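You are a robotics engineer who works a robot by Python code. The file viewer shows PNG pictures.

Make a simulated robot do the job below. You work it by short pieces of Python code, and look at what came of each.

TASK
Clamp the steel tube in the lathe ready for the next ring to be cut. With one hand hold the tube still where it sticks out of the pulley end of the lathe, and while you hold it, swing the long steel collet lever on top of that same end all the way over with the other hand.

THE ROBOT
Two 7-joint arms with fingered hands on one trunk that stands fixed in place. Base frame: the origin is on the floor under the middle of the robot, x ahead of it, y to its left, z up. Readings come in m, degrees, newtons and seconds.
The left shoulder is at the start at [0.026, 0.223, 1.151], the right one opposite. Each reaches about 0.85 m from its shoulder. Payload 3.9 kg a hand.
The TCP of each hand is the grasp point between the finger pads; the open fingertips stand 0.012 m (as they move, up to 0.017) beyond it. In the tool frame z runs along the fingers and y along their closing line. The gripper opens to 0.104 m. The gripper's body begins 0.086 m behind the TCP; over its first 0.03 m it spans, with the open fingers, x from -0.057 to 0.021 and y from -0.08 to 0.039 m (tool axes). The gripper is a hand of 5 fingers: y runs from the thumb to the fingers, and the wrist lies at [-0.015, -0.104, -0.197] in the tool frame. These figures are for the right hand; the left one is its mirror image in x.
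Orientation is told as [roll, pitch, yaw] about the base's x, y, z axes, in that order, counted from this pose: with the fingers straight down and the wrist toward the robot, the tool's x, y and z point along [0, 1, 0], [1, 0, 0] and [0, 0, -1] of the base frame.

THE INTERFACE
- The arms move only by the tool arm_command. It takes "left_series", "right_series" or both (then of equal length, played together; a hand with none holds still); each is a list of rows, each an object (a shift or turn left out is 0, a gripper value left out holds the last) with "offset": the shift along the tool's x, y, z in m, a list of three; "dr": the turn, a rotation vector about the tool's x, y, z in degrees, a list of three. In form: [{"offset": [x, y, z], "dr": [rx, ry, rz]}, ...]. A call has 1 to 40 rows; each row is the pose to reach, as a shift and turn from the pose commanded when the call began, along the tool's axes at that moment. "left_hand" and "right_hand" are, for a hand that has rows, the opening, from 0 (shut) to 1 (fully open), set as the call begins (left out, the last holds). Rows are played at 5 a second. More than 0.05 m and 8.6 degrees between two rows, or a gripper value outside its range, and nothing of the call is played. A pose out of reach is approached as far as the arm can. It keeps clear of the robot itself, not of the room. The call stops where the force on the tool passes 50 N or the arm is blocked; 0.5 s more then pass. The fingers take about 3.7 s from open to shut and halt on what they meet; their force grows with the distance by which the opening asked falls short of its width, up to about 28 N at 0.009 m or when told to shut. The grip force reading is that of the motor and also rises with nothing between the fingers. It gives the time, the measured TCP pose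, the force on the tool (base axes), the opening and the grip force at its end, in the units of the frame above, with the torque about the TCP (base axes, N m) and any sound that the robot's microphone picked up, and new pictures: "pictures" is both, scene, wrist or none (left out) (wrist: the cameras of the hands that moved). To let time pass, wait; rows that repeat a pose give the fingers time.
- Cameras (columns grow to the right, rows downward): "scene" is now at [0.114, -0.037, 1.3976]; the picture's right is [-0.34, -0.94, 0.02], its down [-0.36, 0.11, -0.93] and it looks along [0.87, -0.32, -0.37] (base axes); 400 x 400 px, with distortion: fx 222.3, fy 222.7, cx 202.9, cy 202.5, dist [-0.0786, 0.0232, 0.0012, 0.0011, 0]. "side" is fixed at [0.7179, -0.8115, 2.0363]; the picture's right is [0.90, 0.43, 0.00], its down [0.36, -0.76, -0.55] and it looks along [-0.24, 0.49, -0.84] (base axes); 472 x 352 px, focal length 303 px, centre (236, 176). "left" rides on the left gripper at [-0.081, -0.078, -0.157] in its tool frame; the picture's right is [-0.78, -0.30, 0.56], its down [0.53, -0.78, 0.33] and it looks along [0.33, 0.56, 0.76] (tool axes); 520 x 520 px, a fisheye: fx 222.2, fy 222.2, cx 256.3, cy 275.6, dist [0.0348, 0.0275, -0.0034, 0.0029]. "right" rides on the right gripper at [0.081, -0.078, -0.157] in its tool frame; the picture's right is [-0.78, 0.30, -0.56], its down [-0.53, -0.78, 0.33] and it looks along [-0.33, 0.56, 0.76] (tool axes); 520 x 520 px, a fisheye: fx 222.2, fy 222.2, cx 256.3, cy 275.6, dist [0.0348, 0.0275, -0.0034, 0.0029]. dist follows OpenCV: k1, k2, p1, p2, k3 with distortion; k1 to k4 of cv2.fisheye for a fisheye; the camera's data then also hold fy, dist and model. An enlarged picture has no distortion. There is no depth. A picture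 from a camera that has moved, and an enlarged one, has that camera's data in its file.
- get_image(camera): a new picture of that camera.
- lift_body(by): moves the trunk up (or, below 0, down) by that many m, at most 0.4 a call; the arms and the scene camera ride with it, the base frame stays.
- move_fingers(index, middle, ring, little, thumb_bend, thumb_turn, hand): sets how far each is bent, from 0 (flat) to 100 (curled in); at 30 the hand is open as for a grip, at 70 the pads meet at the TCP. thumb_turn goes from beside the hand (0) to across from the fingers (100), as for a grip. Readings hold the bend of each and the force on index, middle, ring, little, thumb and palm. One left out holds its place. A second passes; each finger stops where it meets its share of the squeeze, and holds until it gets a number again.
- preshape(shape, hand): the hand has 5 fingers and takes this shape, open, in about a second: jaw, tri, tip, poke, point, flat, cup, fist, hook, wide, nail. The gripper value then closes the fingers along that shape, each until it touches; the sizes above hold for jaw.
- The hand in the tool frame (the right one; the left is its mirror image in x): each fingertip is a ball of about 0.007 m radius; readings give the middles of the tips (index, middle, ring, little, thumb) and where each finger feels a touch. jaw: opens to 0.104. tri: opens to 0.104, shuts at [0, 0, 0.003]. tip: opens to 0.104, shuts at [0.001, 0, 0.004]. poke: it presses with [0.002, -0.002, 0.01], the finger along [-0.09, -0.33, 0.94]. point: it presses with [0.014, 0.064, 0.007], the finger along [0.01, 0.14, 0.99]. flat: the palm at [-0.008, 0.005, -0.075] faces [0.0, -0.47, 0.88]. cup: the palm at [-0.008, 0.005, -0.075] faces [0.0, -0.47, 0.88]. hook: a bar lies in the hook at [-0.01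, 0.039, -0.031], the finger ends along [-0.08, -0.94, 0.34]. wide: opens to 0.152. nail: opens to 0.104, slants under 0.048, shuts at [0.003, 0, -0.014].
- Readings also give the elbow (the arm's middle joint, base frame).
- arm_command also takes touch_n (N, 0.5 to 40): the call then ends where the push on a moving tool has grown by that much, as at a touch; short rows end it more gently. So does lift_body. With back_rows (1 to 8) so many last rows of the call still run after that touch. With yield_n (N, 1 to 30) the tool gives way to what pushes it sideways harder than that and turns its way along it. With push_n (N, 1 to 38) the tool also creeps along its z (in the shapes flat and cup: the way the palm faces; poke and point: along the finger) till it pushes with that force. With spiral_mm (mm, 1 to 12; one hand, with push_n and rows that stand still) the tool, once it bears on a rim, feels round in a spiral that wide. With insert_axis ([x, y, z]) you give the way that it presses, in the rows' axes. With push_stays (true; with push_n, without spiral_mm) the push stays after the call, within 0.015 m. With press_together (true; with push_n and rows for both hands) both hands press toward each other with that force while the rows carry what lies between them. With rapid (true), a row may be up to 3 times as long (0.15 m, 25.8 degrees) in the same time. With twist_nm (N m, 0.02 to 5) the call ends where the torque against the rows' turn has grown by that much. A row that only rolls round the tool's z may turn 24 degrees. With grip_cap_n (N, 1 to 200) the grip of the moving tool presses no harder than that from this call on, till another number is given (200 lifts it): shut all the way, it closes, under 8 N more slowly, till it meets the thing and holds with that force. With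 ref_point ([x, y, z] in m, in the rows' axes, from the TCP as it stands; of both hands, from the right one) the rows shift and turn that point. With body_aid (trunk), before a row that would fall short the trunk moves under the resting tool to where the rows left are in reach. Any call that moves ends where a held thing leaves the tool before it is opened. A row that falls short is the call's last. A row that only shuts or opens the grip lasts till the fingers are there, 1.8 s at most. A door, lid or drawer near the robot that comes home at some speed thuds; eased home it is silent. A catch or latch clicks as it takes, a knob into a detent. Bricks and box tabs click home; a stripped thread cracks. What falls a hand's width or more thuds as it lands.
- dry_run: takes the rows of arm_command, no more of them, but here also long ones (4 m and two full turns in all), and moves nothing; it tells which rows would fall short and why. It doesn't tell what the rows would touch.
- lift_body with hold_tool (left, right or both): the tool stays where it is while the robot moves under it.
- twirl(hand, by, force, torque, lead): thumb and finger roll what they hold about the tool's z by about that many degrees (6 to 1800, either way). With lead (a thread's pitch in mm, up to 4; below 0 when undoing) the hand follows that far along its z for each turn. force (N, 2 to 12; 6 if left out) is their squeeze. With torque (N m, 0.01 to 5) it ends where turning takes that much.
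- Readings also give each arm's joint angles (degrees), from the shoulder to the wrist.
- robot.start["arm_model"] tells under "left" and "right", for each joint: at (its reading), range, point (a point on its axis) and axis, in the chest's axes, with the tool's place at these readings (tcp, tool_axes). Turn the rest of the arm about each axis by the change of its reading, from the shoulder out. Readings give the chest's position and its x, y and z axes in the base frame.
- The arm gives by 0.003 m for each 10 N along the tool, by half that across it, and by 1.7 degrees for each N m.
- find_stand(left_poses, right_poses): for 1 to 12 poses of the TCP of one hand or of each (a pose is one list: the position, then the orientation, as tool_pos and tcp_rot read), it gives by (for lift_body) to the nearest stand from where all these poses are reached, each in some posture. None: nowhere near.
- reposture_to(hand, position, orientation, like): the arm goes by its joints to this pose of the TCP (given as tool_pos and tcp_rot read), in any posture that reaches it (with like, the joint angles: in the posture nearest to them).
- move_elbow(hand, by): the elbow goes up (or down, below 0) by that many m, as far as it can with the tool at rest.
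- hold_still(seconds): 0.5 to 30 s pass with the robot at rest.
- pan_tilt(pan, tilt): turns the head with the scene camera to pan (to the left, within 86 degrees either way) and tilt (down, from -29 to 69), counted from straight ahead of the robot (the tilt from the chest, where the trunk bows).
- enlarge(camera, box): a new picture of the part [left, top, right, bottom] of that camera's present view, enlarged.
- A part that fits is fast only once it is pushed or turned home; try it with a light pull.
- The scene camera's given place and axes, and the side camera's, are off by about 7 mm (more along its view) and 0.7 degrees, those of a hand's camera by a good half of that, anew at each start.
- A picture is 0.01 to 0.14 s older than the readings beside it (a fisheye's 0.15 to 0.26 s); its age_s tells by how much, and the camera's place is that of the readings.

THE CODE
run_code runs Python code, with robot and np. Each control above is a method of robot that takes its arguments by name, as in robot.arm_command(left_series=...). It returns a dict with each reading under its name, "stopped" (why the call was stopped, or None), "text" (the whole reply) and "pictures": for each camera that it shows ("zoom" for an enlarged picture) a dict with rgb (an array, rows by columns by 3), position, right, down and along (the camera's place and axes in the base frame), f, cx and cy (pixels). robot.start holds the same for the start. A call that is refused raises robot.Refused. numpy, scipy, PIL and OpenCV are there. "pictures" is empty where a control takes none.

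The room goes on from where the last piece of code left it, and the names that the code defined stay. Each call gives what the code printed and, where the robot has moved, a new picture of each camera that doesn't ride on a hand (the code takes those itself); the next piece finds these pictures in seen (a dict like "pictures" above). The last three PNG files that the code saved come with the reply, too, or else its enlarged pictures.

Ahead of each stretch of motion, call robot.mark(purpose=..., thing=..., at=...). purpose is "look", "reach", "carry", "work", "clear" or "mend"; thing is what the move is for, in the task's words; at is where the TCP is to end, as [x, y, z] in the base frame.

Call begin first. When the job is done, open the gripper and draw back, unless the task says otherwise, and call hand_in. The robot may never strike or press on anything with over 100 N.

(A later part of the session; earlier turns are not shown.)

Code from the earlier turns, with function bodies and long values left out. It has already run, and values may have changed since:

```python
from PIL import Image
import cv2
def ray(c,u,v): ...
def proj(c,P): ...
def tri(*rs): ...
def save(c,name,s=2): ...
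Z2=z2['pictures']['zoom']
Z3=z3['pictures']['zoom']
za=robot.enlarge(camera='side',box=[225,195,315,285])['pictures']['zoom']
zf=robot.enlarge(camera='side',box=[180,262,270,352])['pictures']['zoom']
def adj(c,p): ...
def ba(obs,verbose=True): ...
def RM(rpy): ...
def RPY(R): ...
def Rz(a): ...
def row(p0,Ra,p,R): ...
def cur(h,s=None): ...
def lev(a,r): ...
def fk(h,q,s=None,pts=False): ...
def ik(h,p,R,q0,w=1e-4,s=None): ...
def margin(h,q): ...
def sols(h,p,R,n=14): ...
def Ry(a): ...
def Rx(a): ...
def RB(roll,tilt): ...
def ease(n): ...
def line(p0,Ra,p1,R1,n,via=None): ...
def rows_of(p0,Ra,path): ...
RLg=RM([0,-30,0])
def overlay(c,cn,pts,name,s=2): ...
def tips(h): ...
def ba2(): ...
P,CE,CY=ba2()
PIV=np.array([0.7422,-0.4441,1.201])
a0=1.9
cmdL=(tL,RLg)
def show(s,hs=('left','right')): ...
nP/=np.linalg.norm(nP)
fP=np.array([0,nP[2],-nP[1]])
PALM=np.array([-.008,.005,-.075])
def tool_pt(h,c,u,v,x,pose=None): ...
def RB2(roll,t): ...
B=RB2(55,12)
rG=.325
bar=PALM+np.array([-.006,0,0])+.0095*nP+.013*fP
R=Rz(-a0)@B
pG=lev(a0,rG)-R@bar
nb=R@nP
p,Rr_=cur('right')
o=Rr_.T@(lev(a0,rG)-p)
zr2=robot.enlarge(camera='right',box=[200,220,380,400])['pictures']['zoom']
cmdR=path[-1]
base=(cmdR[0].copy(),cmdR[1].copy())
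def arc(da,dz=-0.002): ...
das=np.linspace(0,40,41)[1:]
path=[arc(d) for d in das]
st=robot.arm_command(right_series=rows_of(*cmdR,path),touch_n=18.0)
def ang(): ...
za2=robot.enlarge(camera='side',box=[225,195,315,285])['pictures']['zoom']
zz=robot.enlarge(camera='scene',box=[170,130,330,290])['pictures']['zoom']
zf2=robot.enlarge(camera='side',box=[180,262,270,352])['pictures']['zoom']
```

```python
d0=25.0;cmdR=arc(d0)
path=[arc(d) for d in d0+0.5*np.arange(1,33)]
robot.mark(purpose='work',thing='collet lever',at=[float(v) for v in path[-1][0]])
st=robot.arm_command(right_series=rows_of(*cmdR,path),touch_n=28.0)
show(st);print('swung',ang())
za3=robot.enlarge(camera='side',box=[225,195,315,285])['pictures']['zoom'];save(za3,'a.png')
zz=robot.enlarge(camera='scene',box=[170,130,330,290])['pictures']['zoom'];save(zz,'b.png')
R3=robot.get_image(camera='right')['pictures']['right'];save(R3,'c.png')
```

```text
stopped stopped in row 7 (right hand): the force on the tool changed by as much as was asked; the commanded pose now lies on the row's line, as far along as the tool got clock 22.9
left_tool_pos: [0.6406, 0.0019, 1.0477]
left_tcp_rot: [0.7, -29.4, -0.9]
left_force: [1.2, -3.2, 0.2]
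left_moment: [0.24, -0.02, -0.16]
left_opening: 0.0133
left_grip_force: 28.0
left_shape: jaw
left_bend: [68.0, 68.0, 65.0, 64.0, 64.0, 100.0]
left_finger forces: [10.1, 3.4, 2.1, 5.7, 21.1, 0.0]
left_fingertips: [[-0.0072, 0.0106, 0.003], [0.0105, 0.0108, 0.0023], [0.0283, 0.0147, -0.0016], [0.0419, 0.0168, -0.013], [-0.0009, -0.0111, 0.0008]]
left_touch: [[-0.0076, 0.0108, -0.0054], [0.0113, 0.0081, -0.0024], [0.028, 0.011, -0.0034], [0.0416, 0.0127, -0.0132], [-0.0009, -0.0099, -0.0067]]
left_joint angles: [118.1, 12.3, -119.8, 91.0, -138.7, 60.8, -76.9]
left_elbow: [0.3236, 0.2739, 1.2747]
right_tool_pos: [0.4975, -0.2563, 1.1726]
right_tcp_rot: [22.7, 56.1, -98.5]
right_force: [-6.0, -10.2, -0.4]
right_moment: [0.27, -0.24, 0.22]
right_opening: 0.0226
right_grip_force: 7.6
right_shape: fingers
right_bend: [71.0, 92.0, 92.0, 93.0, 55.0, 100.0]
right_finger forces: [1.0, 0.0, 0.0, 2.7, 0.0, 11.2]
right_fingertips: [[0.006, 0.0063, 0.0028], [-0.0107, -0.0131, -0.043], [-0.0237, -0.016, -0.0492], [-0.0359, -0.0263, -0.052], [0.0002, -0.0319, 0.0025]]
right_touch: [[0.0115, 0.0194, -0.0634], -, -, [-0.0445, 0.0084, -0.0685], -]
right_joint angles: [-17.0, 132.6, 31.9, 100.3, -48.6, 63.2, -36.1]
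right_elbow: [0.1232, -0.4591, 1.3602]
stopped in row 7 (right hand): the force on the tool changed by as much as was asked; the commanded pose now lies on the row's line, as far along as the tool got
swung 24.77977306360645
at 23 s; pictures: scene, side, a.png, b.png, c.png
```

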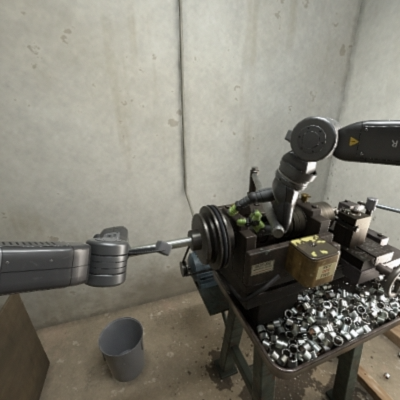

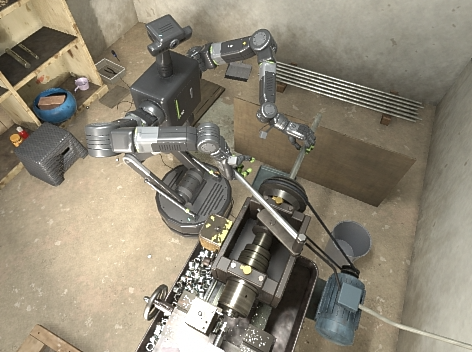

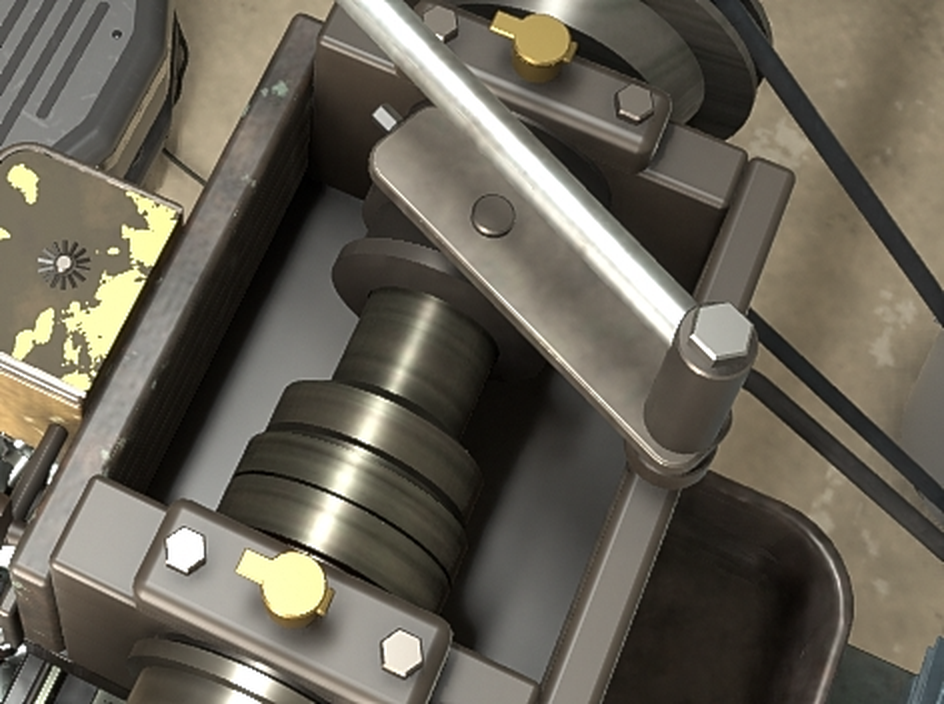

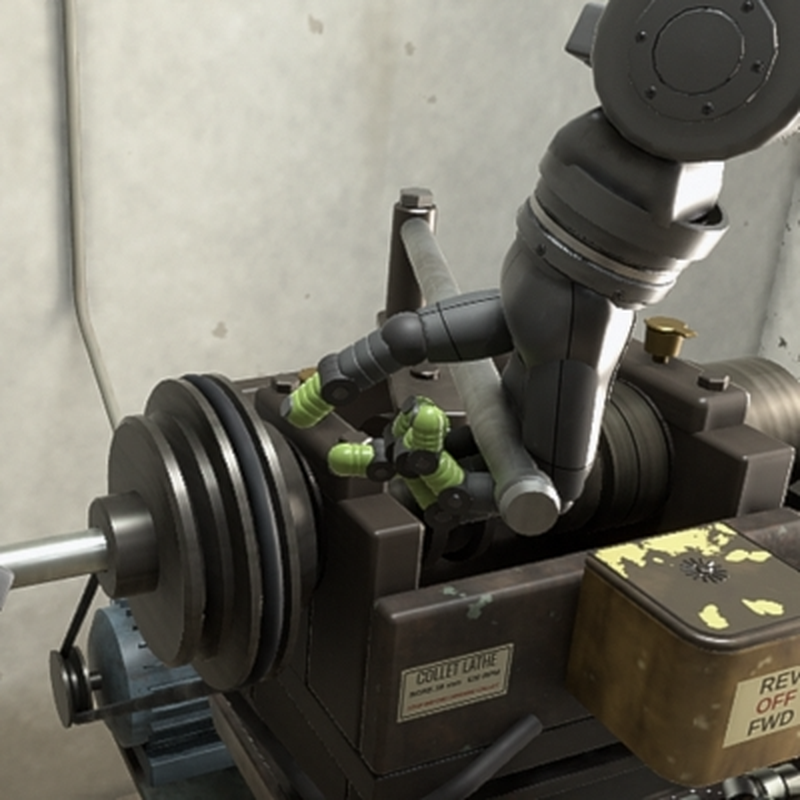

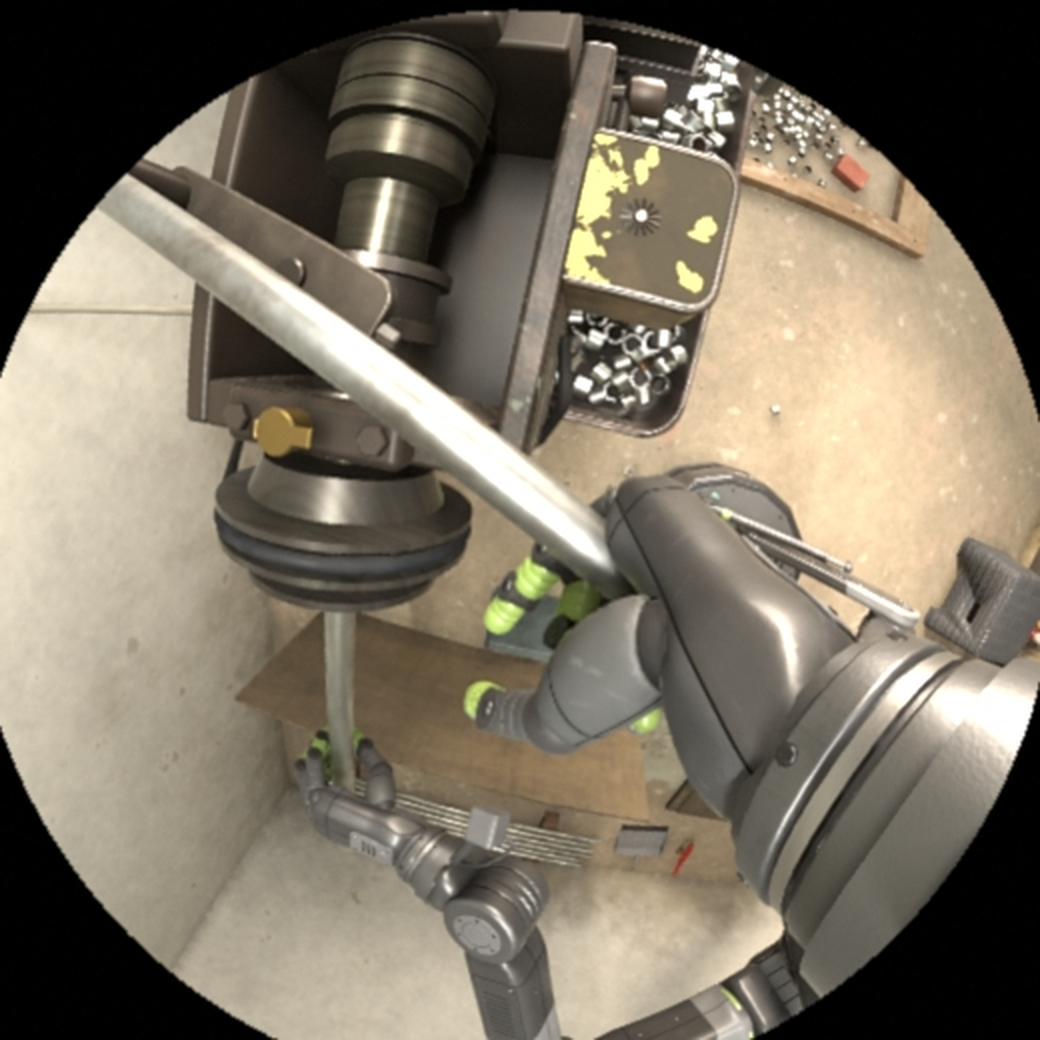

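```python
def lev_ang(c):
    g=cv2.cvtColor(c['rgb'],cv2.COLOR_RGB2GRAY).astype(np.float32);return g
g2,g3=lev_ang(za2),lev_ang(za3)
for nm,sl in(('lever',np.s_[0:90,160:270]),('fixed',np.s_[250:340,70:220])):
    W=np.eye(2,3,dtype=np.float32)
    print(nm,cv2.findTransformECC(g2[sl],g3[sl],W,cv2.MOTION_TRANSLATION)[1][:,2])
def onz(cn,c,u,v,z):
    o,d=ray(adj(c,CE[cn]),u/2,v/2);return o+d*(z-o[2])/d[2]
for c,u,v in((za,428,294),(za3,493,215)):
    q=onz('side',c,u,v,P['pin'][2]);print(q.round(4),np.degrees(np.arctan2(q[1]-PIV[1],PIV[0]-q[0])))
zr3=robot.enlarge(camera='right',box=[110,90,270,250])['pictures']['zoom'];save(zr3,'a.png')
zl3=robot.enlarge(camera='left',box=[170,230,350,410])['pictures']['zoom'];save(zl3,'b.png')
zf3=robot.enlarge(camera='side',box=[180,262,270,352])['pictures']['zoom']
Image.fromarray(np.hstack([z['rgb'][160:240,215:305] for z in(zf,zf3)])).resize((1080,480),Image.LANCZOS).save('c.png')
print(st['text'])
```

```text
lever [-0.00400571 -0.00489535]
fixed [0.00068368 0.00094955]
[ 0.6341 -0.441   1.1393] 1.6596303592665116
[ 0.6449 -0.3978  1.1393] 25.437734313410083
clock: 22.9
left_tool_pos: [0.6406, 0.0019, 1.0477]
left_tcp_rot: [0.7, -29.4, -0.9]
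left_force: [1.2, -3.2, 0.2]
left_moment: [0.24, -0.02, -0.16]
left_opening: 0.0133
left_grip_force: 28.0
left_shape: jaw
left_bend: [68.0, 68.0, 65.0, 64.0, 64.0, 100.0]
left_finger forces: [10.1, 3.4, 2.1, 5.7, 21.1, 0.0]
left_fingertips: [[-0.0072, 0.0106, 0.003], [0.0105, 0.0108, 0.0023], [0.0283, 0.0147, -0.0016], [0.0419, 0.0168, -0.013], [-0.0009, -0.0111, 0.0008]]
left_touch: [[-0.0076, 0.0108, -0.0054], [0.0113, 0.0081, -0.0024], [0.028, 0.011, -0.0034], [0.0416, 0.0127, -0.0132], [-0.0009, -0.0099, -0.0067]]
left_joint angles: [118.1, 12.3, -119.8, 91.0, -138.7, 60.8, -76.9]
left_elbow: [0.3236, 0.2739, 1.2747]
right_tool_pos: [0.4975, -0.2563, 1.1726]
right_tcp_rot: [22.7, 56.1, -98.5]
right_force: [-6.0, -10.2, -0.4]
right_moment: [0.27, -0.24, 0.22]
right_opening: 0.0226
right_grip_force: 7.6
right_shape: fingers
right_bend: [71.0, 92.0, 92.0, 93.0, 55.0, 100.0]
right_finger forces: [1.0, 0.0, 0.0, 2.7, 0.0, 11.2]
right_fingertips: [[0.006, 0.0063, 0.0028], [-0.0107, -0.0131, -0.043], [-0.0237, -0.016, -0.0492], [-0.0359, -0.0263, -0.052], [0.0002, -0.0319, 0.0025]]
right_touch: [[0.0115, 0.0194, -0.0634], -, -, [-0.0445, 0.0084, -0.0685], -]
right_joint angles: [-17.0, 132.6, 31.9, 100.3, -48.6, 63.2, -36.1]
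right_elbow: [0.1232, -0.4591, 1.3602]
right joints allow a turn about the tool's z of: [360.0, -250.0]
trunk travel left (down, up): [-0.268, 0.124]
chest position: [-0.013, -0.0052, 1.1521]
chest axes: [[0.9983, 0.0012, -0.0576], [-0.0009, 1.0, 0.0046], [0.0576, -0.0046, 0.9983]]
head pan, tilt: [-19.9, 18.8]
stopped in row 7 (right hand): the force on the tool changed by as much as was asked; the commanded pose now lies on the row's line, as far along as the tool got
at 23 s; pictures: a.png, b.png, c.png
```

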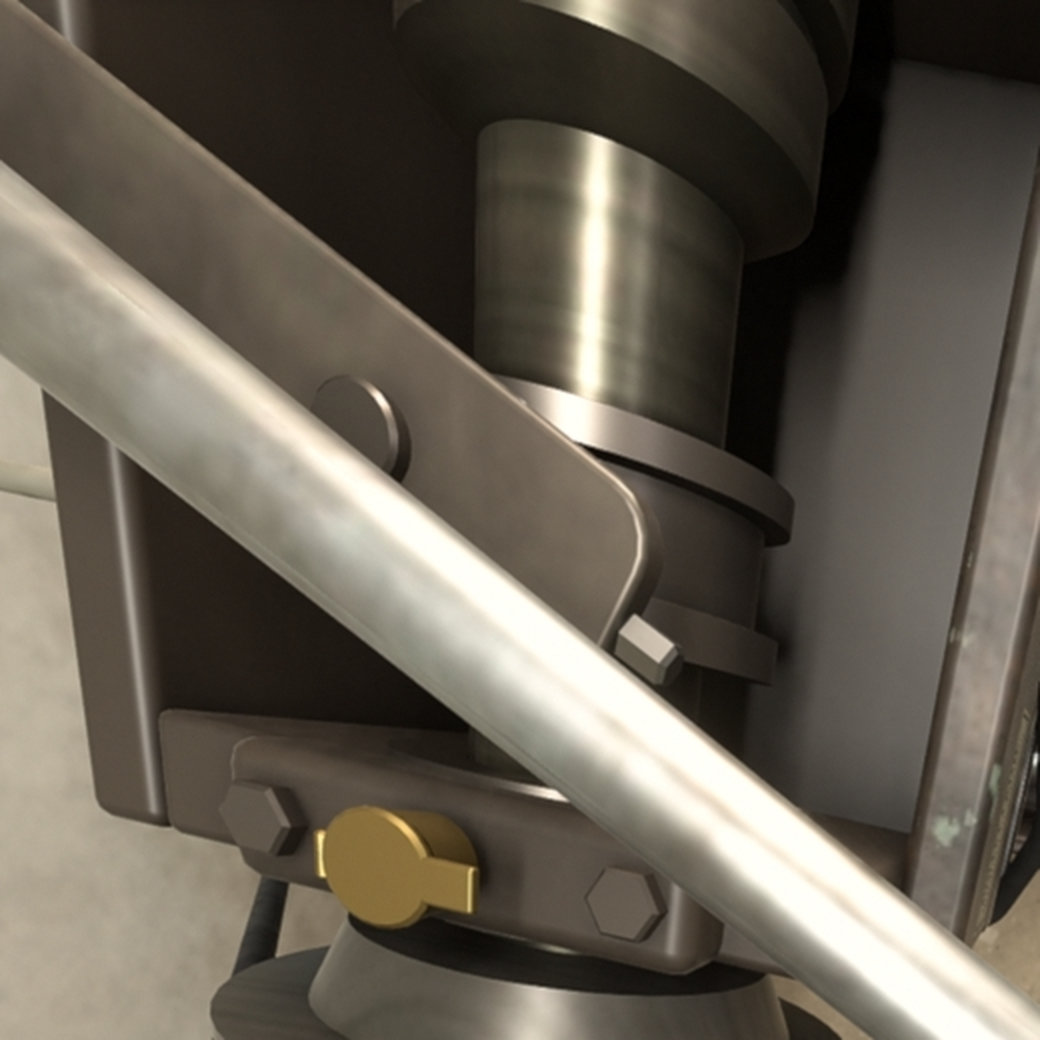

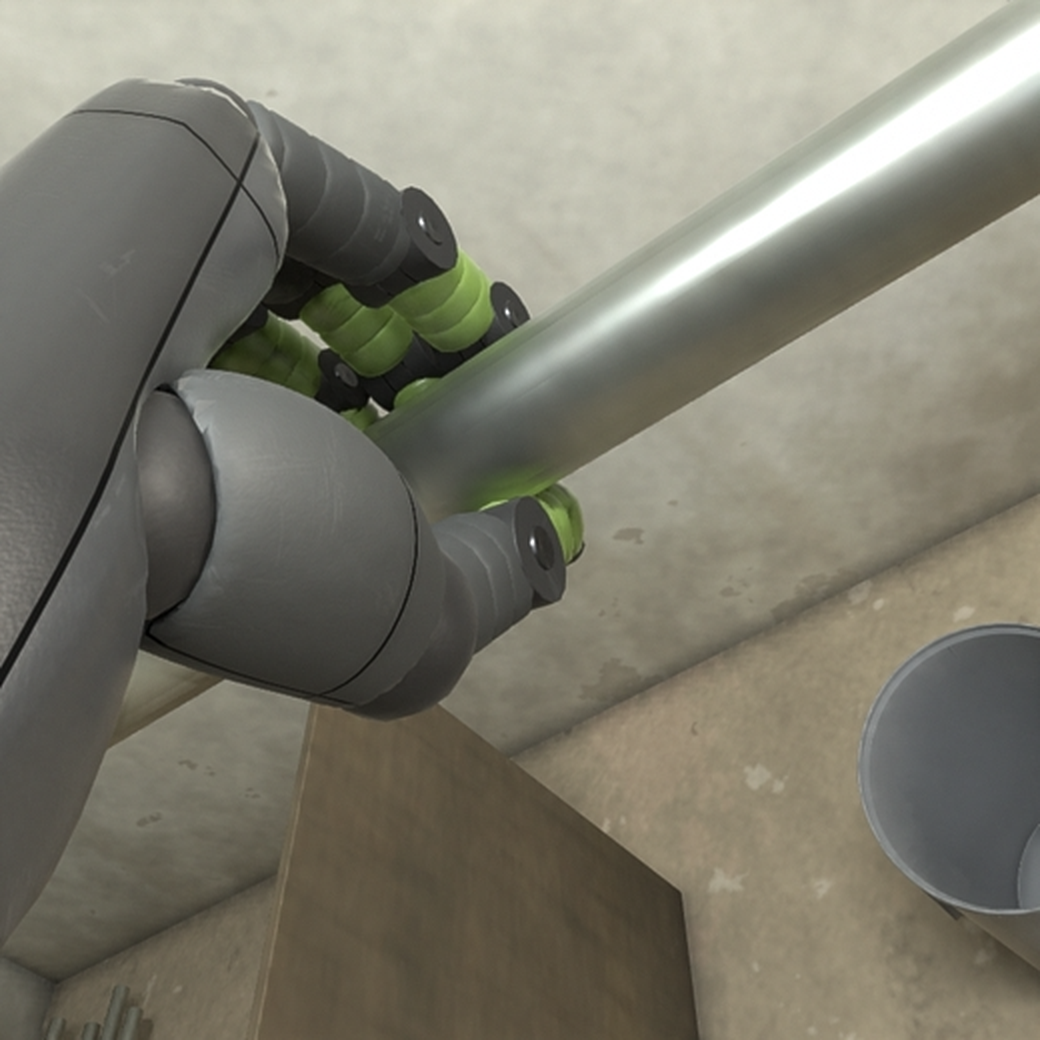

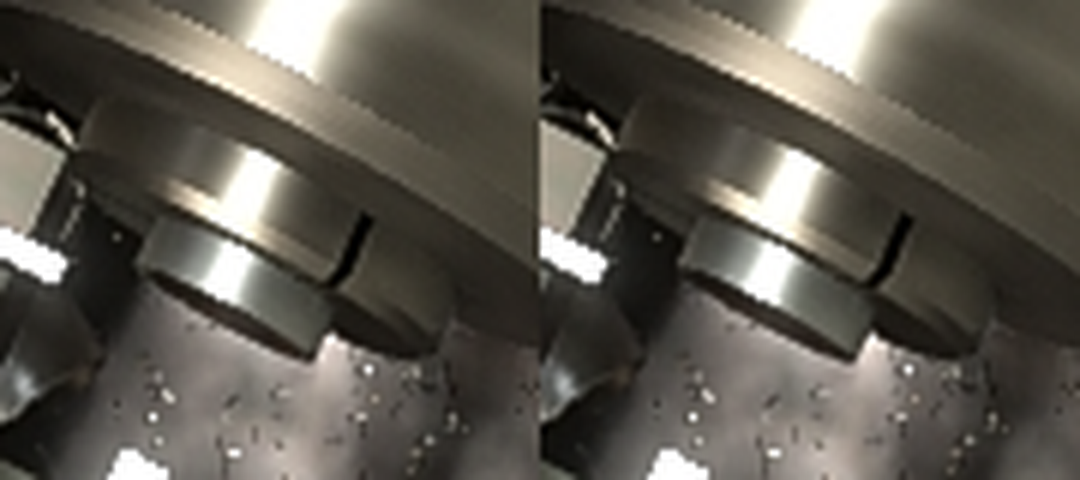

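```python
robot.mark(purpose='work',thing='steel tube',at=[float(v) for v in cmdL[0]+[0,.003,0]])
path=[(cmdL[0]+[0,d,0],cmdL[1]) for d in(.001,.002,.003)]
st=robot.arm_command(left_series=rows_of(*cmdL,path),touch_n=10.0);cmdL=path[-1]
show(st)
zf4=robot.enlarge(camera='side',box=[180,262,270,352])['pictures']['zoom']
Image.fromarray(np.hstack([z['rgb'][160:240,215:305] for z in(zf,zf4)])).resize((1080,480),Image.LANCZOS).save('c.png')
Z4=robot.enlarge(camera='side',box=[250,100,350,200])['pictures']['zoom']
Image.fromarray(np.hstack([z['rgb'][25:95,265:335] for z in(Z3,Z4)])).resize((980,490),Image.LANCZOS).save('b.png')
```

```text
stopped None clock 23.6
left_tool_pos: [0.6408, 0.0018, 1.0473]
left_tcp_rot: [0.8, -29.2, -1.0]
left_force: [1.7, -3.9, -0.6]
left_moment: [0.26, 0.0, -0.16]
left_opening: 0.0133
left_grip_force: 27.5
left_shape: jaw
left_bend: [69.0, 68.0, 66.0, 64.0, 65.0, 100.0]
left_finger forces: [10.2, 2.8, 2.2, 5.5, 20.4, 0.0]
left_fingertips: [[-0.0045, 0.0111, 0.003], [0.0105, 0.0108, 0.0023], [0.0268, 0.0141, -0.0015], [0.0419, 0.0168, -0.013], [-0.0009, -0.0111, 0.0008]]
left_touch: [[-0.0062, 0.0106, -0.0042], [0.0109, 0.0084, -0.0022], [0.0269, 0.0102, -0.0036], [0.0418, 0.0132, -0.0133], [-0.0012, -0.0101, -0.007]]
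left_joint angles: [118.1, 12.3, -119.9, 91.0, -138.7, 60.7, -77.1]
left_elbow: [0.3226, 0.2766, 1.2767]
right_tool_pos: [0.4983, -0.2563, 1.1715]
right_tcp_rot: [22.2, 55.9, -99.3]
right_force: [-7.5, -7.1, 0.6]
right_moment: [0.38, -0.2, 0.15]
right_opening: 0.0191
right_grip_force: 7.7
right_shape: fingers
right_bend: [71.0, 92.0, 92.0, 93.0, 55.0, 100.0]
right_finger forces: [4.5, 0.0, 0.0, 1.5, 0.1, 9.7]
right_fingertips: [[0.0068, 0.0026, 0.0039], [-0.0107, -0.0131, -0.043], [-0.0237, -0.016, -0.0492], [-0.0359, -0.0263, -0.052], [0.0002, -0.0319, 0.0025]]
right_touch: [[0.0099, 0.018, -0.0636], -, -, [-0.0438, 0.0085, -0.069], -]
right_joint angles: [-17.2, 132.9, 31.9, 100.0, -48.4, 63.4, -36.0]
right_elbow: [0.1235, -0.4572, 1.3617]
at 24 s; pictures: scene, side, c.png, b.png
```

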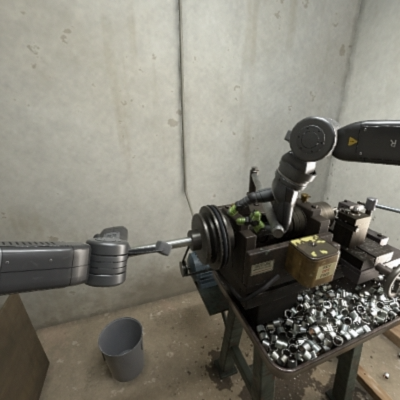

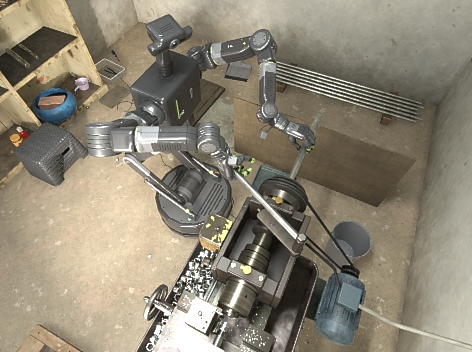

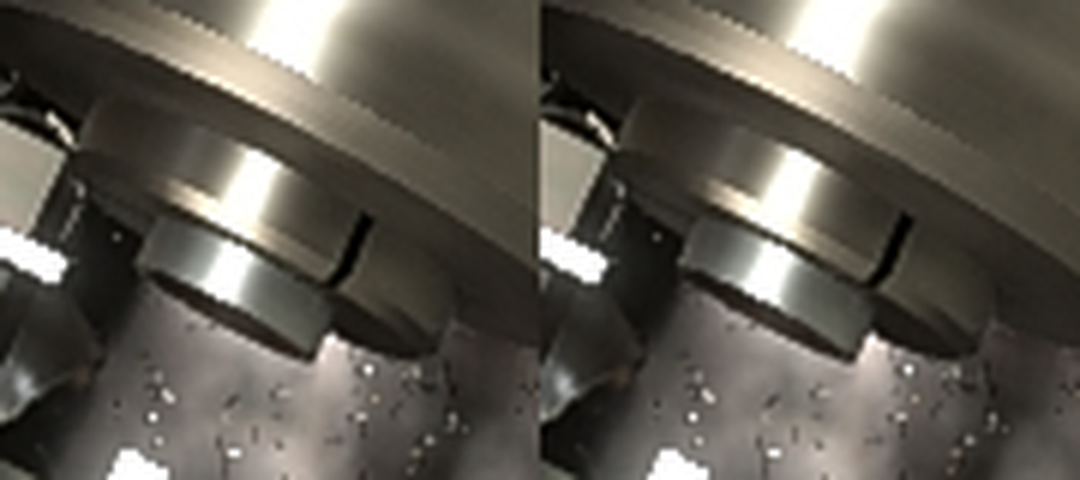

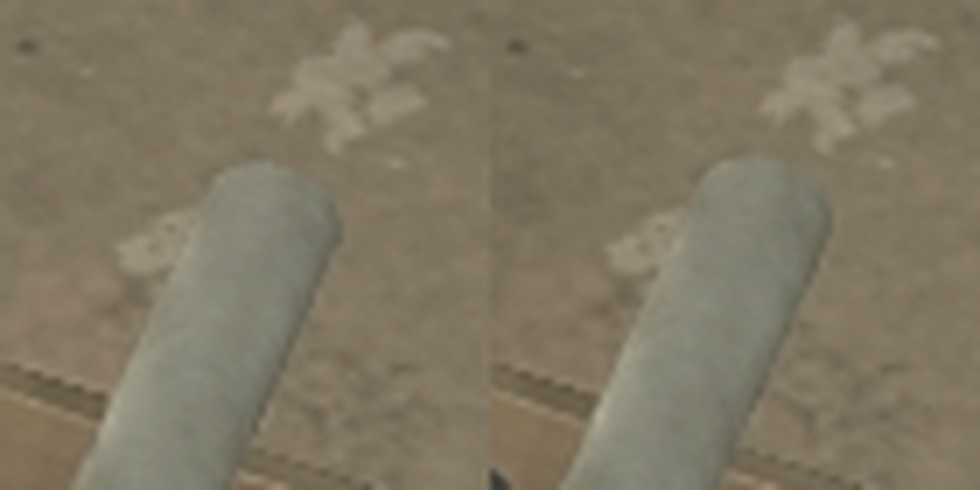

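```python
cmdR=arc(25.3);p,R=cmdR
print([ (cur('right')[0]+cur('right')[1]@t).round(3).tolist() for t in np.array([[0.006,0.059,0.003],[-0.043,0.057,-0.019],[0.024,0.074,0.0],[0,-0.06,0.002]])])
endR=p+R@np.array([-0.03,0.005,-0.17])
path=line(p,R,endR,R,12,via=p+R@np.array([0,0.022,-0.07]))
d=robot.dry_run(right_series=rows_of(*cmdR,path))['text'];print(endR,d)
assert d.startswith('every')
robot.mark(purpose='clear',thing='collet lever',at=[float(v) for v in endR])
st=robot.preshape(shape='jaw',hand='right');show(st,('right',))
assert max(st['right_bend'][:5])<56 and not st['stopped']
st=robot.arm_command(right_series=rows_of(*cmdR,path));cmdR=path[-1];show(st)
za4=robot.enlarge(camera='side',box=[225,195,315,285])['pictures']['zoom'];save(za4,'a.png')
sl=np.s_[0:90,160:270];print(cv2.findTransformECC(g3[sl],lev_ang(za4)[sl],np.eye(2,3,dtype=np.float32),cv2.MOTION_TRANSLATION)[1][:,2])
```

```text
[[0.5, -0.29, 1.122], [0.447, -0.281, 1.125], [0.512, -0.308, 1.115], [0.505, -0.222, 1.22]]
[ 0.3900268  -0.35783893  1.26274048] every row is in reach
right fingertips at the last pose, as now bent (base frame): [[0.396, -0.361, 1.249], [0.36, -0.377, 1.283], [0.346, -0.373, 1.285], [0.335, -0.363, 1.293], [0.393, -0.339, 1.275]]
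stopped None clock 24.5
right_tool_pos: [0.4982, -0.2562, 1.172]
right_tcp_rot: [22.3, 55.7, -99.1]
right_force: [-6.1, -8.7, -1.7]
right_moment: [0.27, -0.29, 0.18]
right_opening: 0.0306
right_grip_force: 0.1
right_shape: jaw
right_bend: [66.0, 86.0, 87.0, 87.0, 55.0, 100.0]
right_finger forces: [0.1, 0.1, 0.0, 0.1, 0.0, 10.6]
right_fingertips: [[0.0073, 0.0118, 0.004], [-0.0101, -0.0094, -0.0308], [-0.0263, -0.013, -0.0364], [-0.0354, -0.0213, -0.039], [-0.0005, -0.0356, 0.0033]]
right_joint angles: [-17.1, 133.1, 31.9, 100.1, -48.5, 63.5, -36.0]
right_elbow: [0.1245, -0.4558, 1.3643]
Traceback (most recent call last):
  File "code24", line 10, in <module>
    assert max(st['right_bend'][:5])<56 and not st['stopped']
           ^^^^^^^^^^^^^^^^^^^^^^^^^^^^^^^^^^^^^^^^^^^^^^^^^^
AssertionError
at 25 s; pictures: scene, side
```

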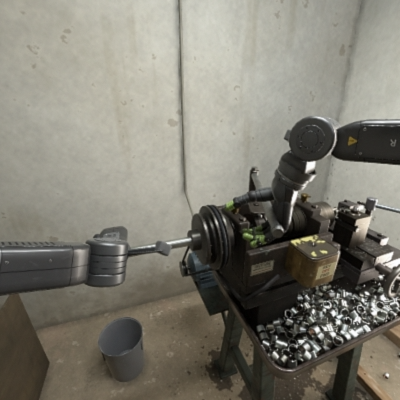

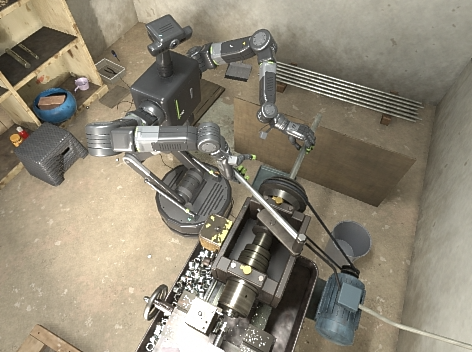

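```python
r=robot.enlarge(camera='scene',box=[200,150,320,270]);print(r['text']);save(r['pictures']['zoom'],'a.png')
print(robot.dry_run(right_series=[{}])['text'])
```

```text
3.25 times; it has an f, cx and cy of its own
every row is in reach
right fingertips at the last pose, as now bent (base frame): [[0.501, -0.283, 1.126], [0.487, -0.276, 1.122], [0.47, -0.271, 1.119], [0.449, -0.275, 1.128], [0.506, -0.219, 1.218]]
at 25 s; pictures: scene, side, a.png
```

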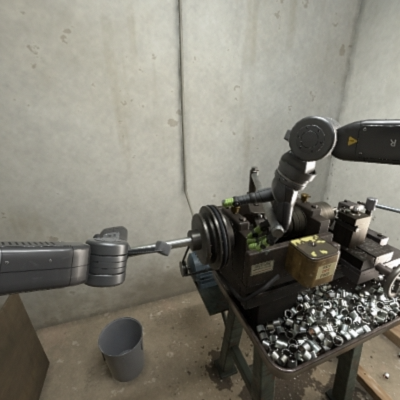

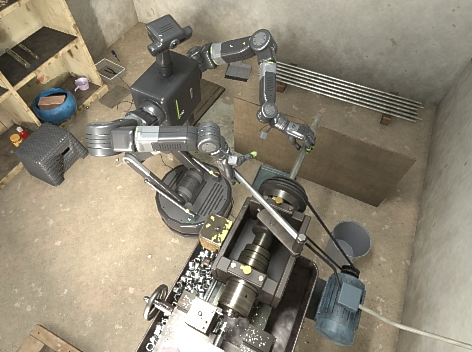

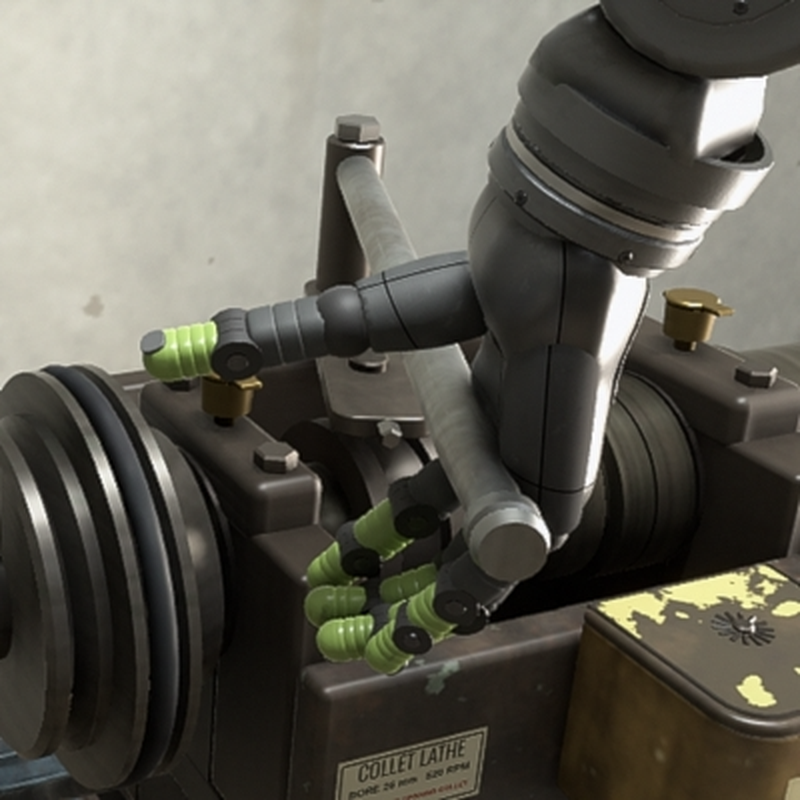

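```python
robot.mark(purpose='clear',thing='collet lever',at=[float(v) for v in endR])
st=robot.arm_command(right_series=rows_of(*cmdR,path));cmdR=path[-1];show(st)
za4=robot.enlarge(camera='side',box=[225,195,315,285])['pictures']['zoom'];save(za4,'a.png')
sl=np.s_[0:90,160:270];print(cv2.findTransformECC(g3[sl],lev_ang(za4)[sl],np.eye(2,3,dtype=np.float32),cv2.MOTION_TRANSLATION)[1][:,2])
```

```text
stopped None clock 28.9
left_tool_pos: [0.6398, 0.0029, 1.0479]
left_tcp_rot: [0.7, -29.1, -1.1]
left_force: [2.2, -6.7, -0.8]
left_moment: [0.25, 0.04, -0.24]
left_opening: 0.0119
left_grip_force: 27.8
left_shape: jaw
left_bend: [69.0, 69.0, 66.0, 65.0, 65.0, 100.0]
left_finger forces: [9.4, 1.6, 2.3, 8.0, 20.4, 0.0]
left_fingertips: [[-0.0058, 0.0098, 0.0032], [0.0111, 0.0098, 0.0023], [0.0272, 0.0133, 0.0002], [0.0419, 0.0168, -0.013], [-0.0007, -0.0114, 0.0011]]
left_touch: [[-0.0062, 0.0107, -0.0059], [0.0111, 0.0067, -0.0033], [0.0265, 0.0087, -0.0039], [0.0416, 0.014, -0.0126], [-0.0001, -0.0097, -0.0079]]
left_joint angles: [118.2, 12.4, -119.9, 91.2, -138.7, 60.6, -77.1]
left_elbow: [0.3226, 0.2766, 1.2767]
right_tool_pos: [0.3894, -0.3584, 1.25]
right_tcp_rot: [21.6, 55.2, -99.7]
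right_force: [0.0, -0.5, -0.8]
right_moment: [-0.01, 0.01, 0.01]
right_opening: 0.0987
right_grip_force: 0.0
right_shape: jaw
right_bend: [30.0, 30.0, 30.0, 30.0, 34.0, 97.0]
right_finger forces: [0.0, 0.0, 0.0, 0.0, 0.0, 0.0]
right_fingertips: [[0.006, 0.0588, 0.0028], [-0.0107, 0.059, 0.0045], [-0.0271, 0.0584, -0.0002], [-0.0429, 0.0581, -0.0191], [0.0004, -0.0587, 0.0019]]
right_joint angles: [10.2, 118.0, 24.3, 99.4, -50.3, 89.9, -42.2]
right_elbow: [0.0255, -0.5055, 1.3132]
[0.00307276 0.00515192]
at 29 s; pictures: scene, side, a.png
```

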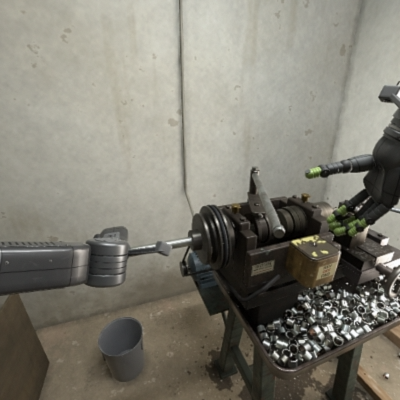

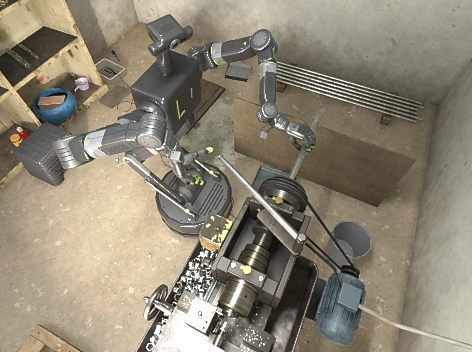

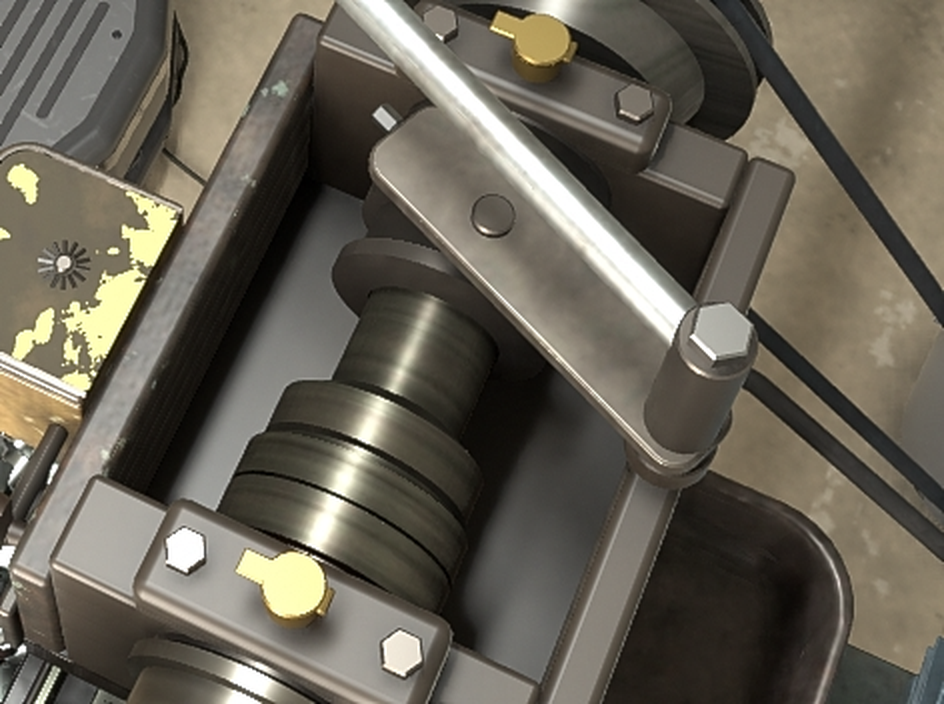

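```python
endL=cmdL[0]-0.16*RLg[:,2]+[0,0.02,0]
path=line(*cmdL,endL,RLg,10,via=cmdL[0]-0.08*RLg[:,2])
d=robot.dry_run(left_series=rows_of(*cmdL,path))['text'];assert d.startswith('every'),d
robot.mark(purpose='clear',thing='steel tube',at=[float(v) for v in endL])
st=robot.arm_command(left_series=[{}],left_hand=1.0);print(st['left_opening'],st['left_finger forces'])
assert st['left_opening']>.04
st=robot.arm_command(left_series=rows_of(*cmdL,path));show(st)
za5=robot.enlarge(camera='side',box=[225,195,315,285])['pictures']['zoom']
print(cv2.findTransformECC(g3[sl],lev_ang(za5)[sl],np.eye(2,3,dtype=np.float32),cv2.MOTION_TRANSLATION)[1][:,2])
zf5=robot.enlarge(camera='side',box=[180,262,270,352])['pictures']['zoom']
Z5=robot.enlarge(camera='side',box=[250,100,350,200])['pictures']['zoom']
Image.fromarray(np.vstack([np.hstack([z['rgb'][160:240,215:305] for z in(zf,zf5)]),np.hstack([z['rgb'][25:95,255:345] for z in(Z3,Z5)])])).resize((900,750),Image.LANCZOS).save('c.png')
Z6=robot.enlarge(camera='side',box=[170,150,350,330])['pictures']['zoom']
Image.fromarray(np.hstack([Z2['rgb'],Z6['rgb']])).save('b.png')
```

```text
0.0973 [0.0, 0.0, 0.0, 0.0, 0.1, 0.0]
stopped None clock 35.5
left_tool_pos: [0.5609, 0.0245, 1.1896]
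left_tcp_rot: [0.3, -29.7, -0.3]
left_force: [0.1, -0.2, 0.0]
left_moment: [-0.01, 0.02, -0.03]
left_opening: 0.0973
left_grip_force: 0.1
left_shape: jaw
left_bend: [31.0, 30.0, 30.0, 31.0, 34.0, 97.0]
left_finger forces: [0.0, 0.0, 0.0, 0.0, 0.0, 0.1]
left_fingertips: [[-0.0056, 0.0569, 0.0025], [0.0107, 0.0592, 0.0036], [0.0283, 0.0606, -0.0004], [0.0427, 0.057, -0.0202], [-0.0006, -0.059, 0.0019]]
left_joint angles: [136.1, 20.5, -111.8, 103.8, -121.1, 68.4, -86.4]
left_elbow: [0.2593, 0.3192, 1.3571]
right_tool_pos: [0.3878, -0.3583, 1.2507]
right_tcp_rot: [21.8, 55.1, -99.6]
right_force: [0.5, 0.4, 0.3]
right_moment: [0.01, -0.02, -0.01]
right_opening: 0.0987
right_grip_force: 0.0
right_shape: jaw
right_bend: [30.0, 30.0, 30.0, 30.0, 34.0, 97.0]
right_finger forces: [0.0, 0.0, 0.0, 0.0, 0.0, 0.0]
right_fingertips: [[0.006, 0.0588, 0.0028], [-0.0107, 0.059, 0.0045], [-0.0271, 0.0584, -0.0002], [-0.0429, 0.0581, -0.0191], [0.0004, -0.0587, 0.0019]]
right_joint angles: [10.1, 117.8, 24.2, 99.3, -50.4, 89.8, -42.5]
right_elbow: [0.0261, -0.5073, 1.3123]
[ 0.01125383 -0.01462931]
at 38 s; pictures: scene, side, c.png, b.png
```

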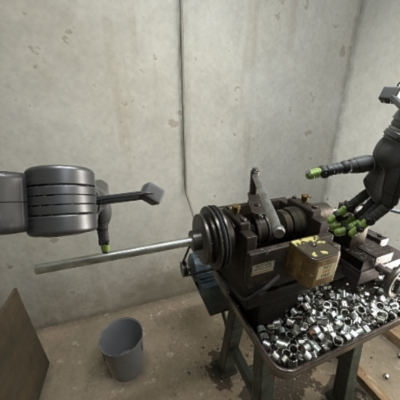

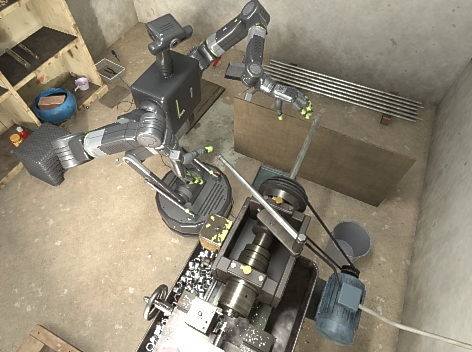

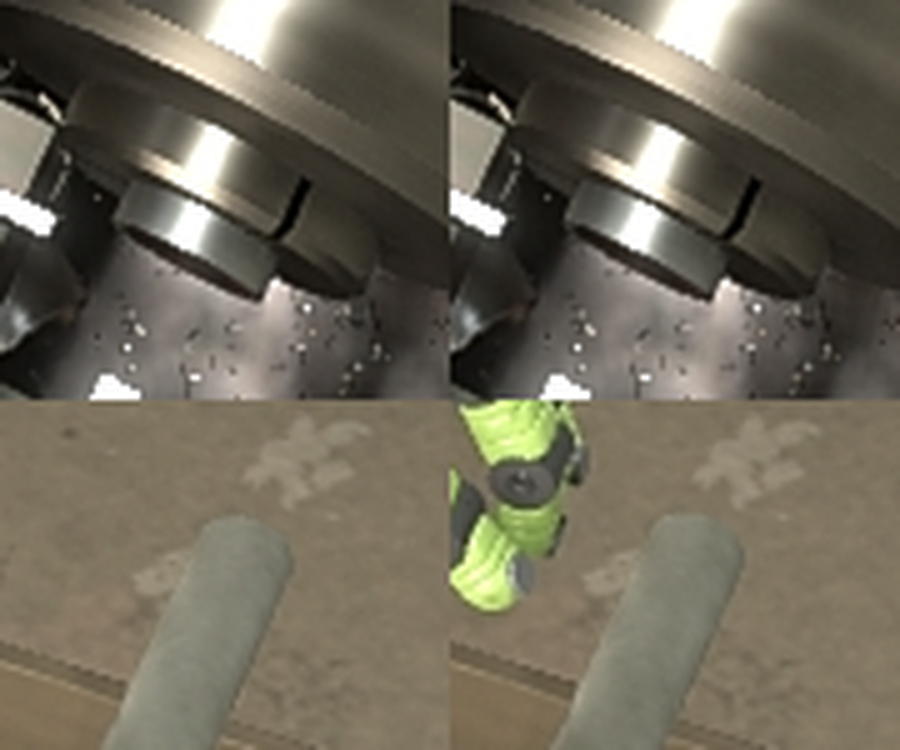

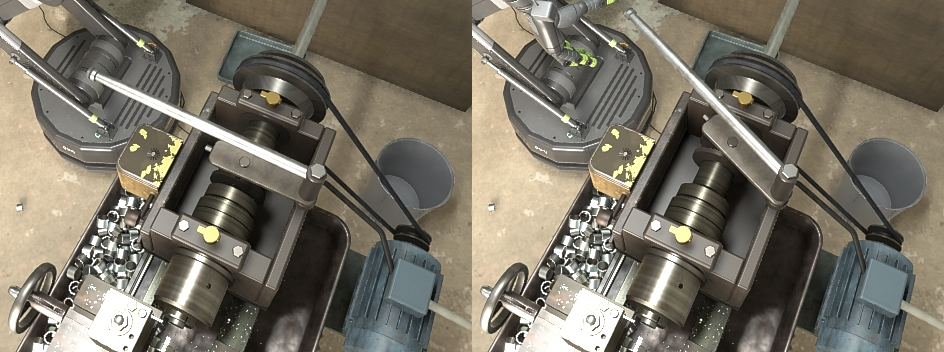

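Request:
hand_in()

```text
Handed in.
```

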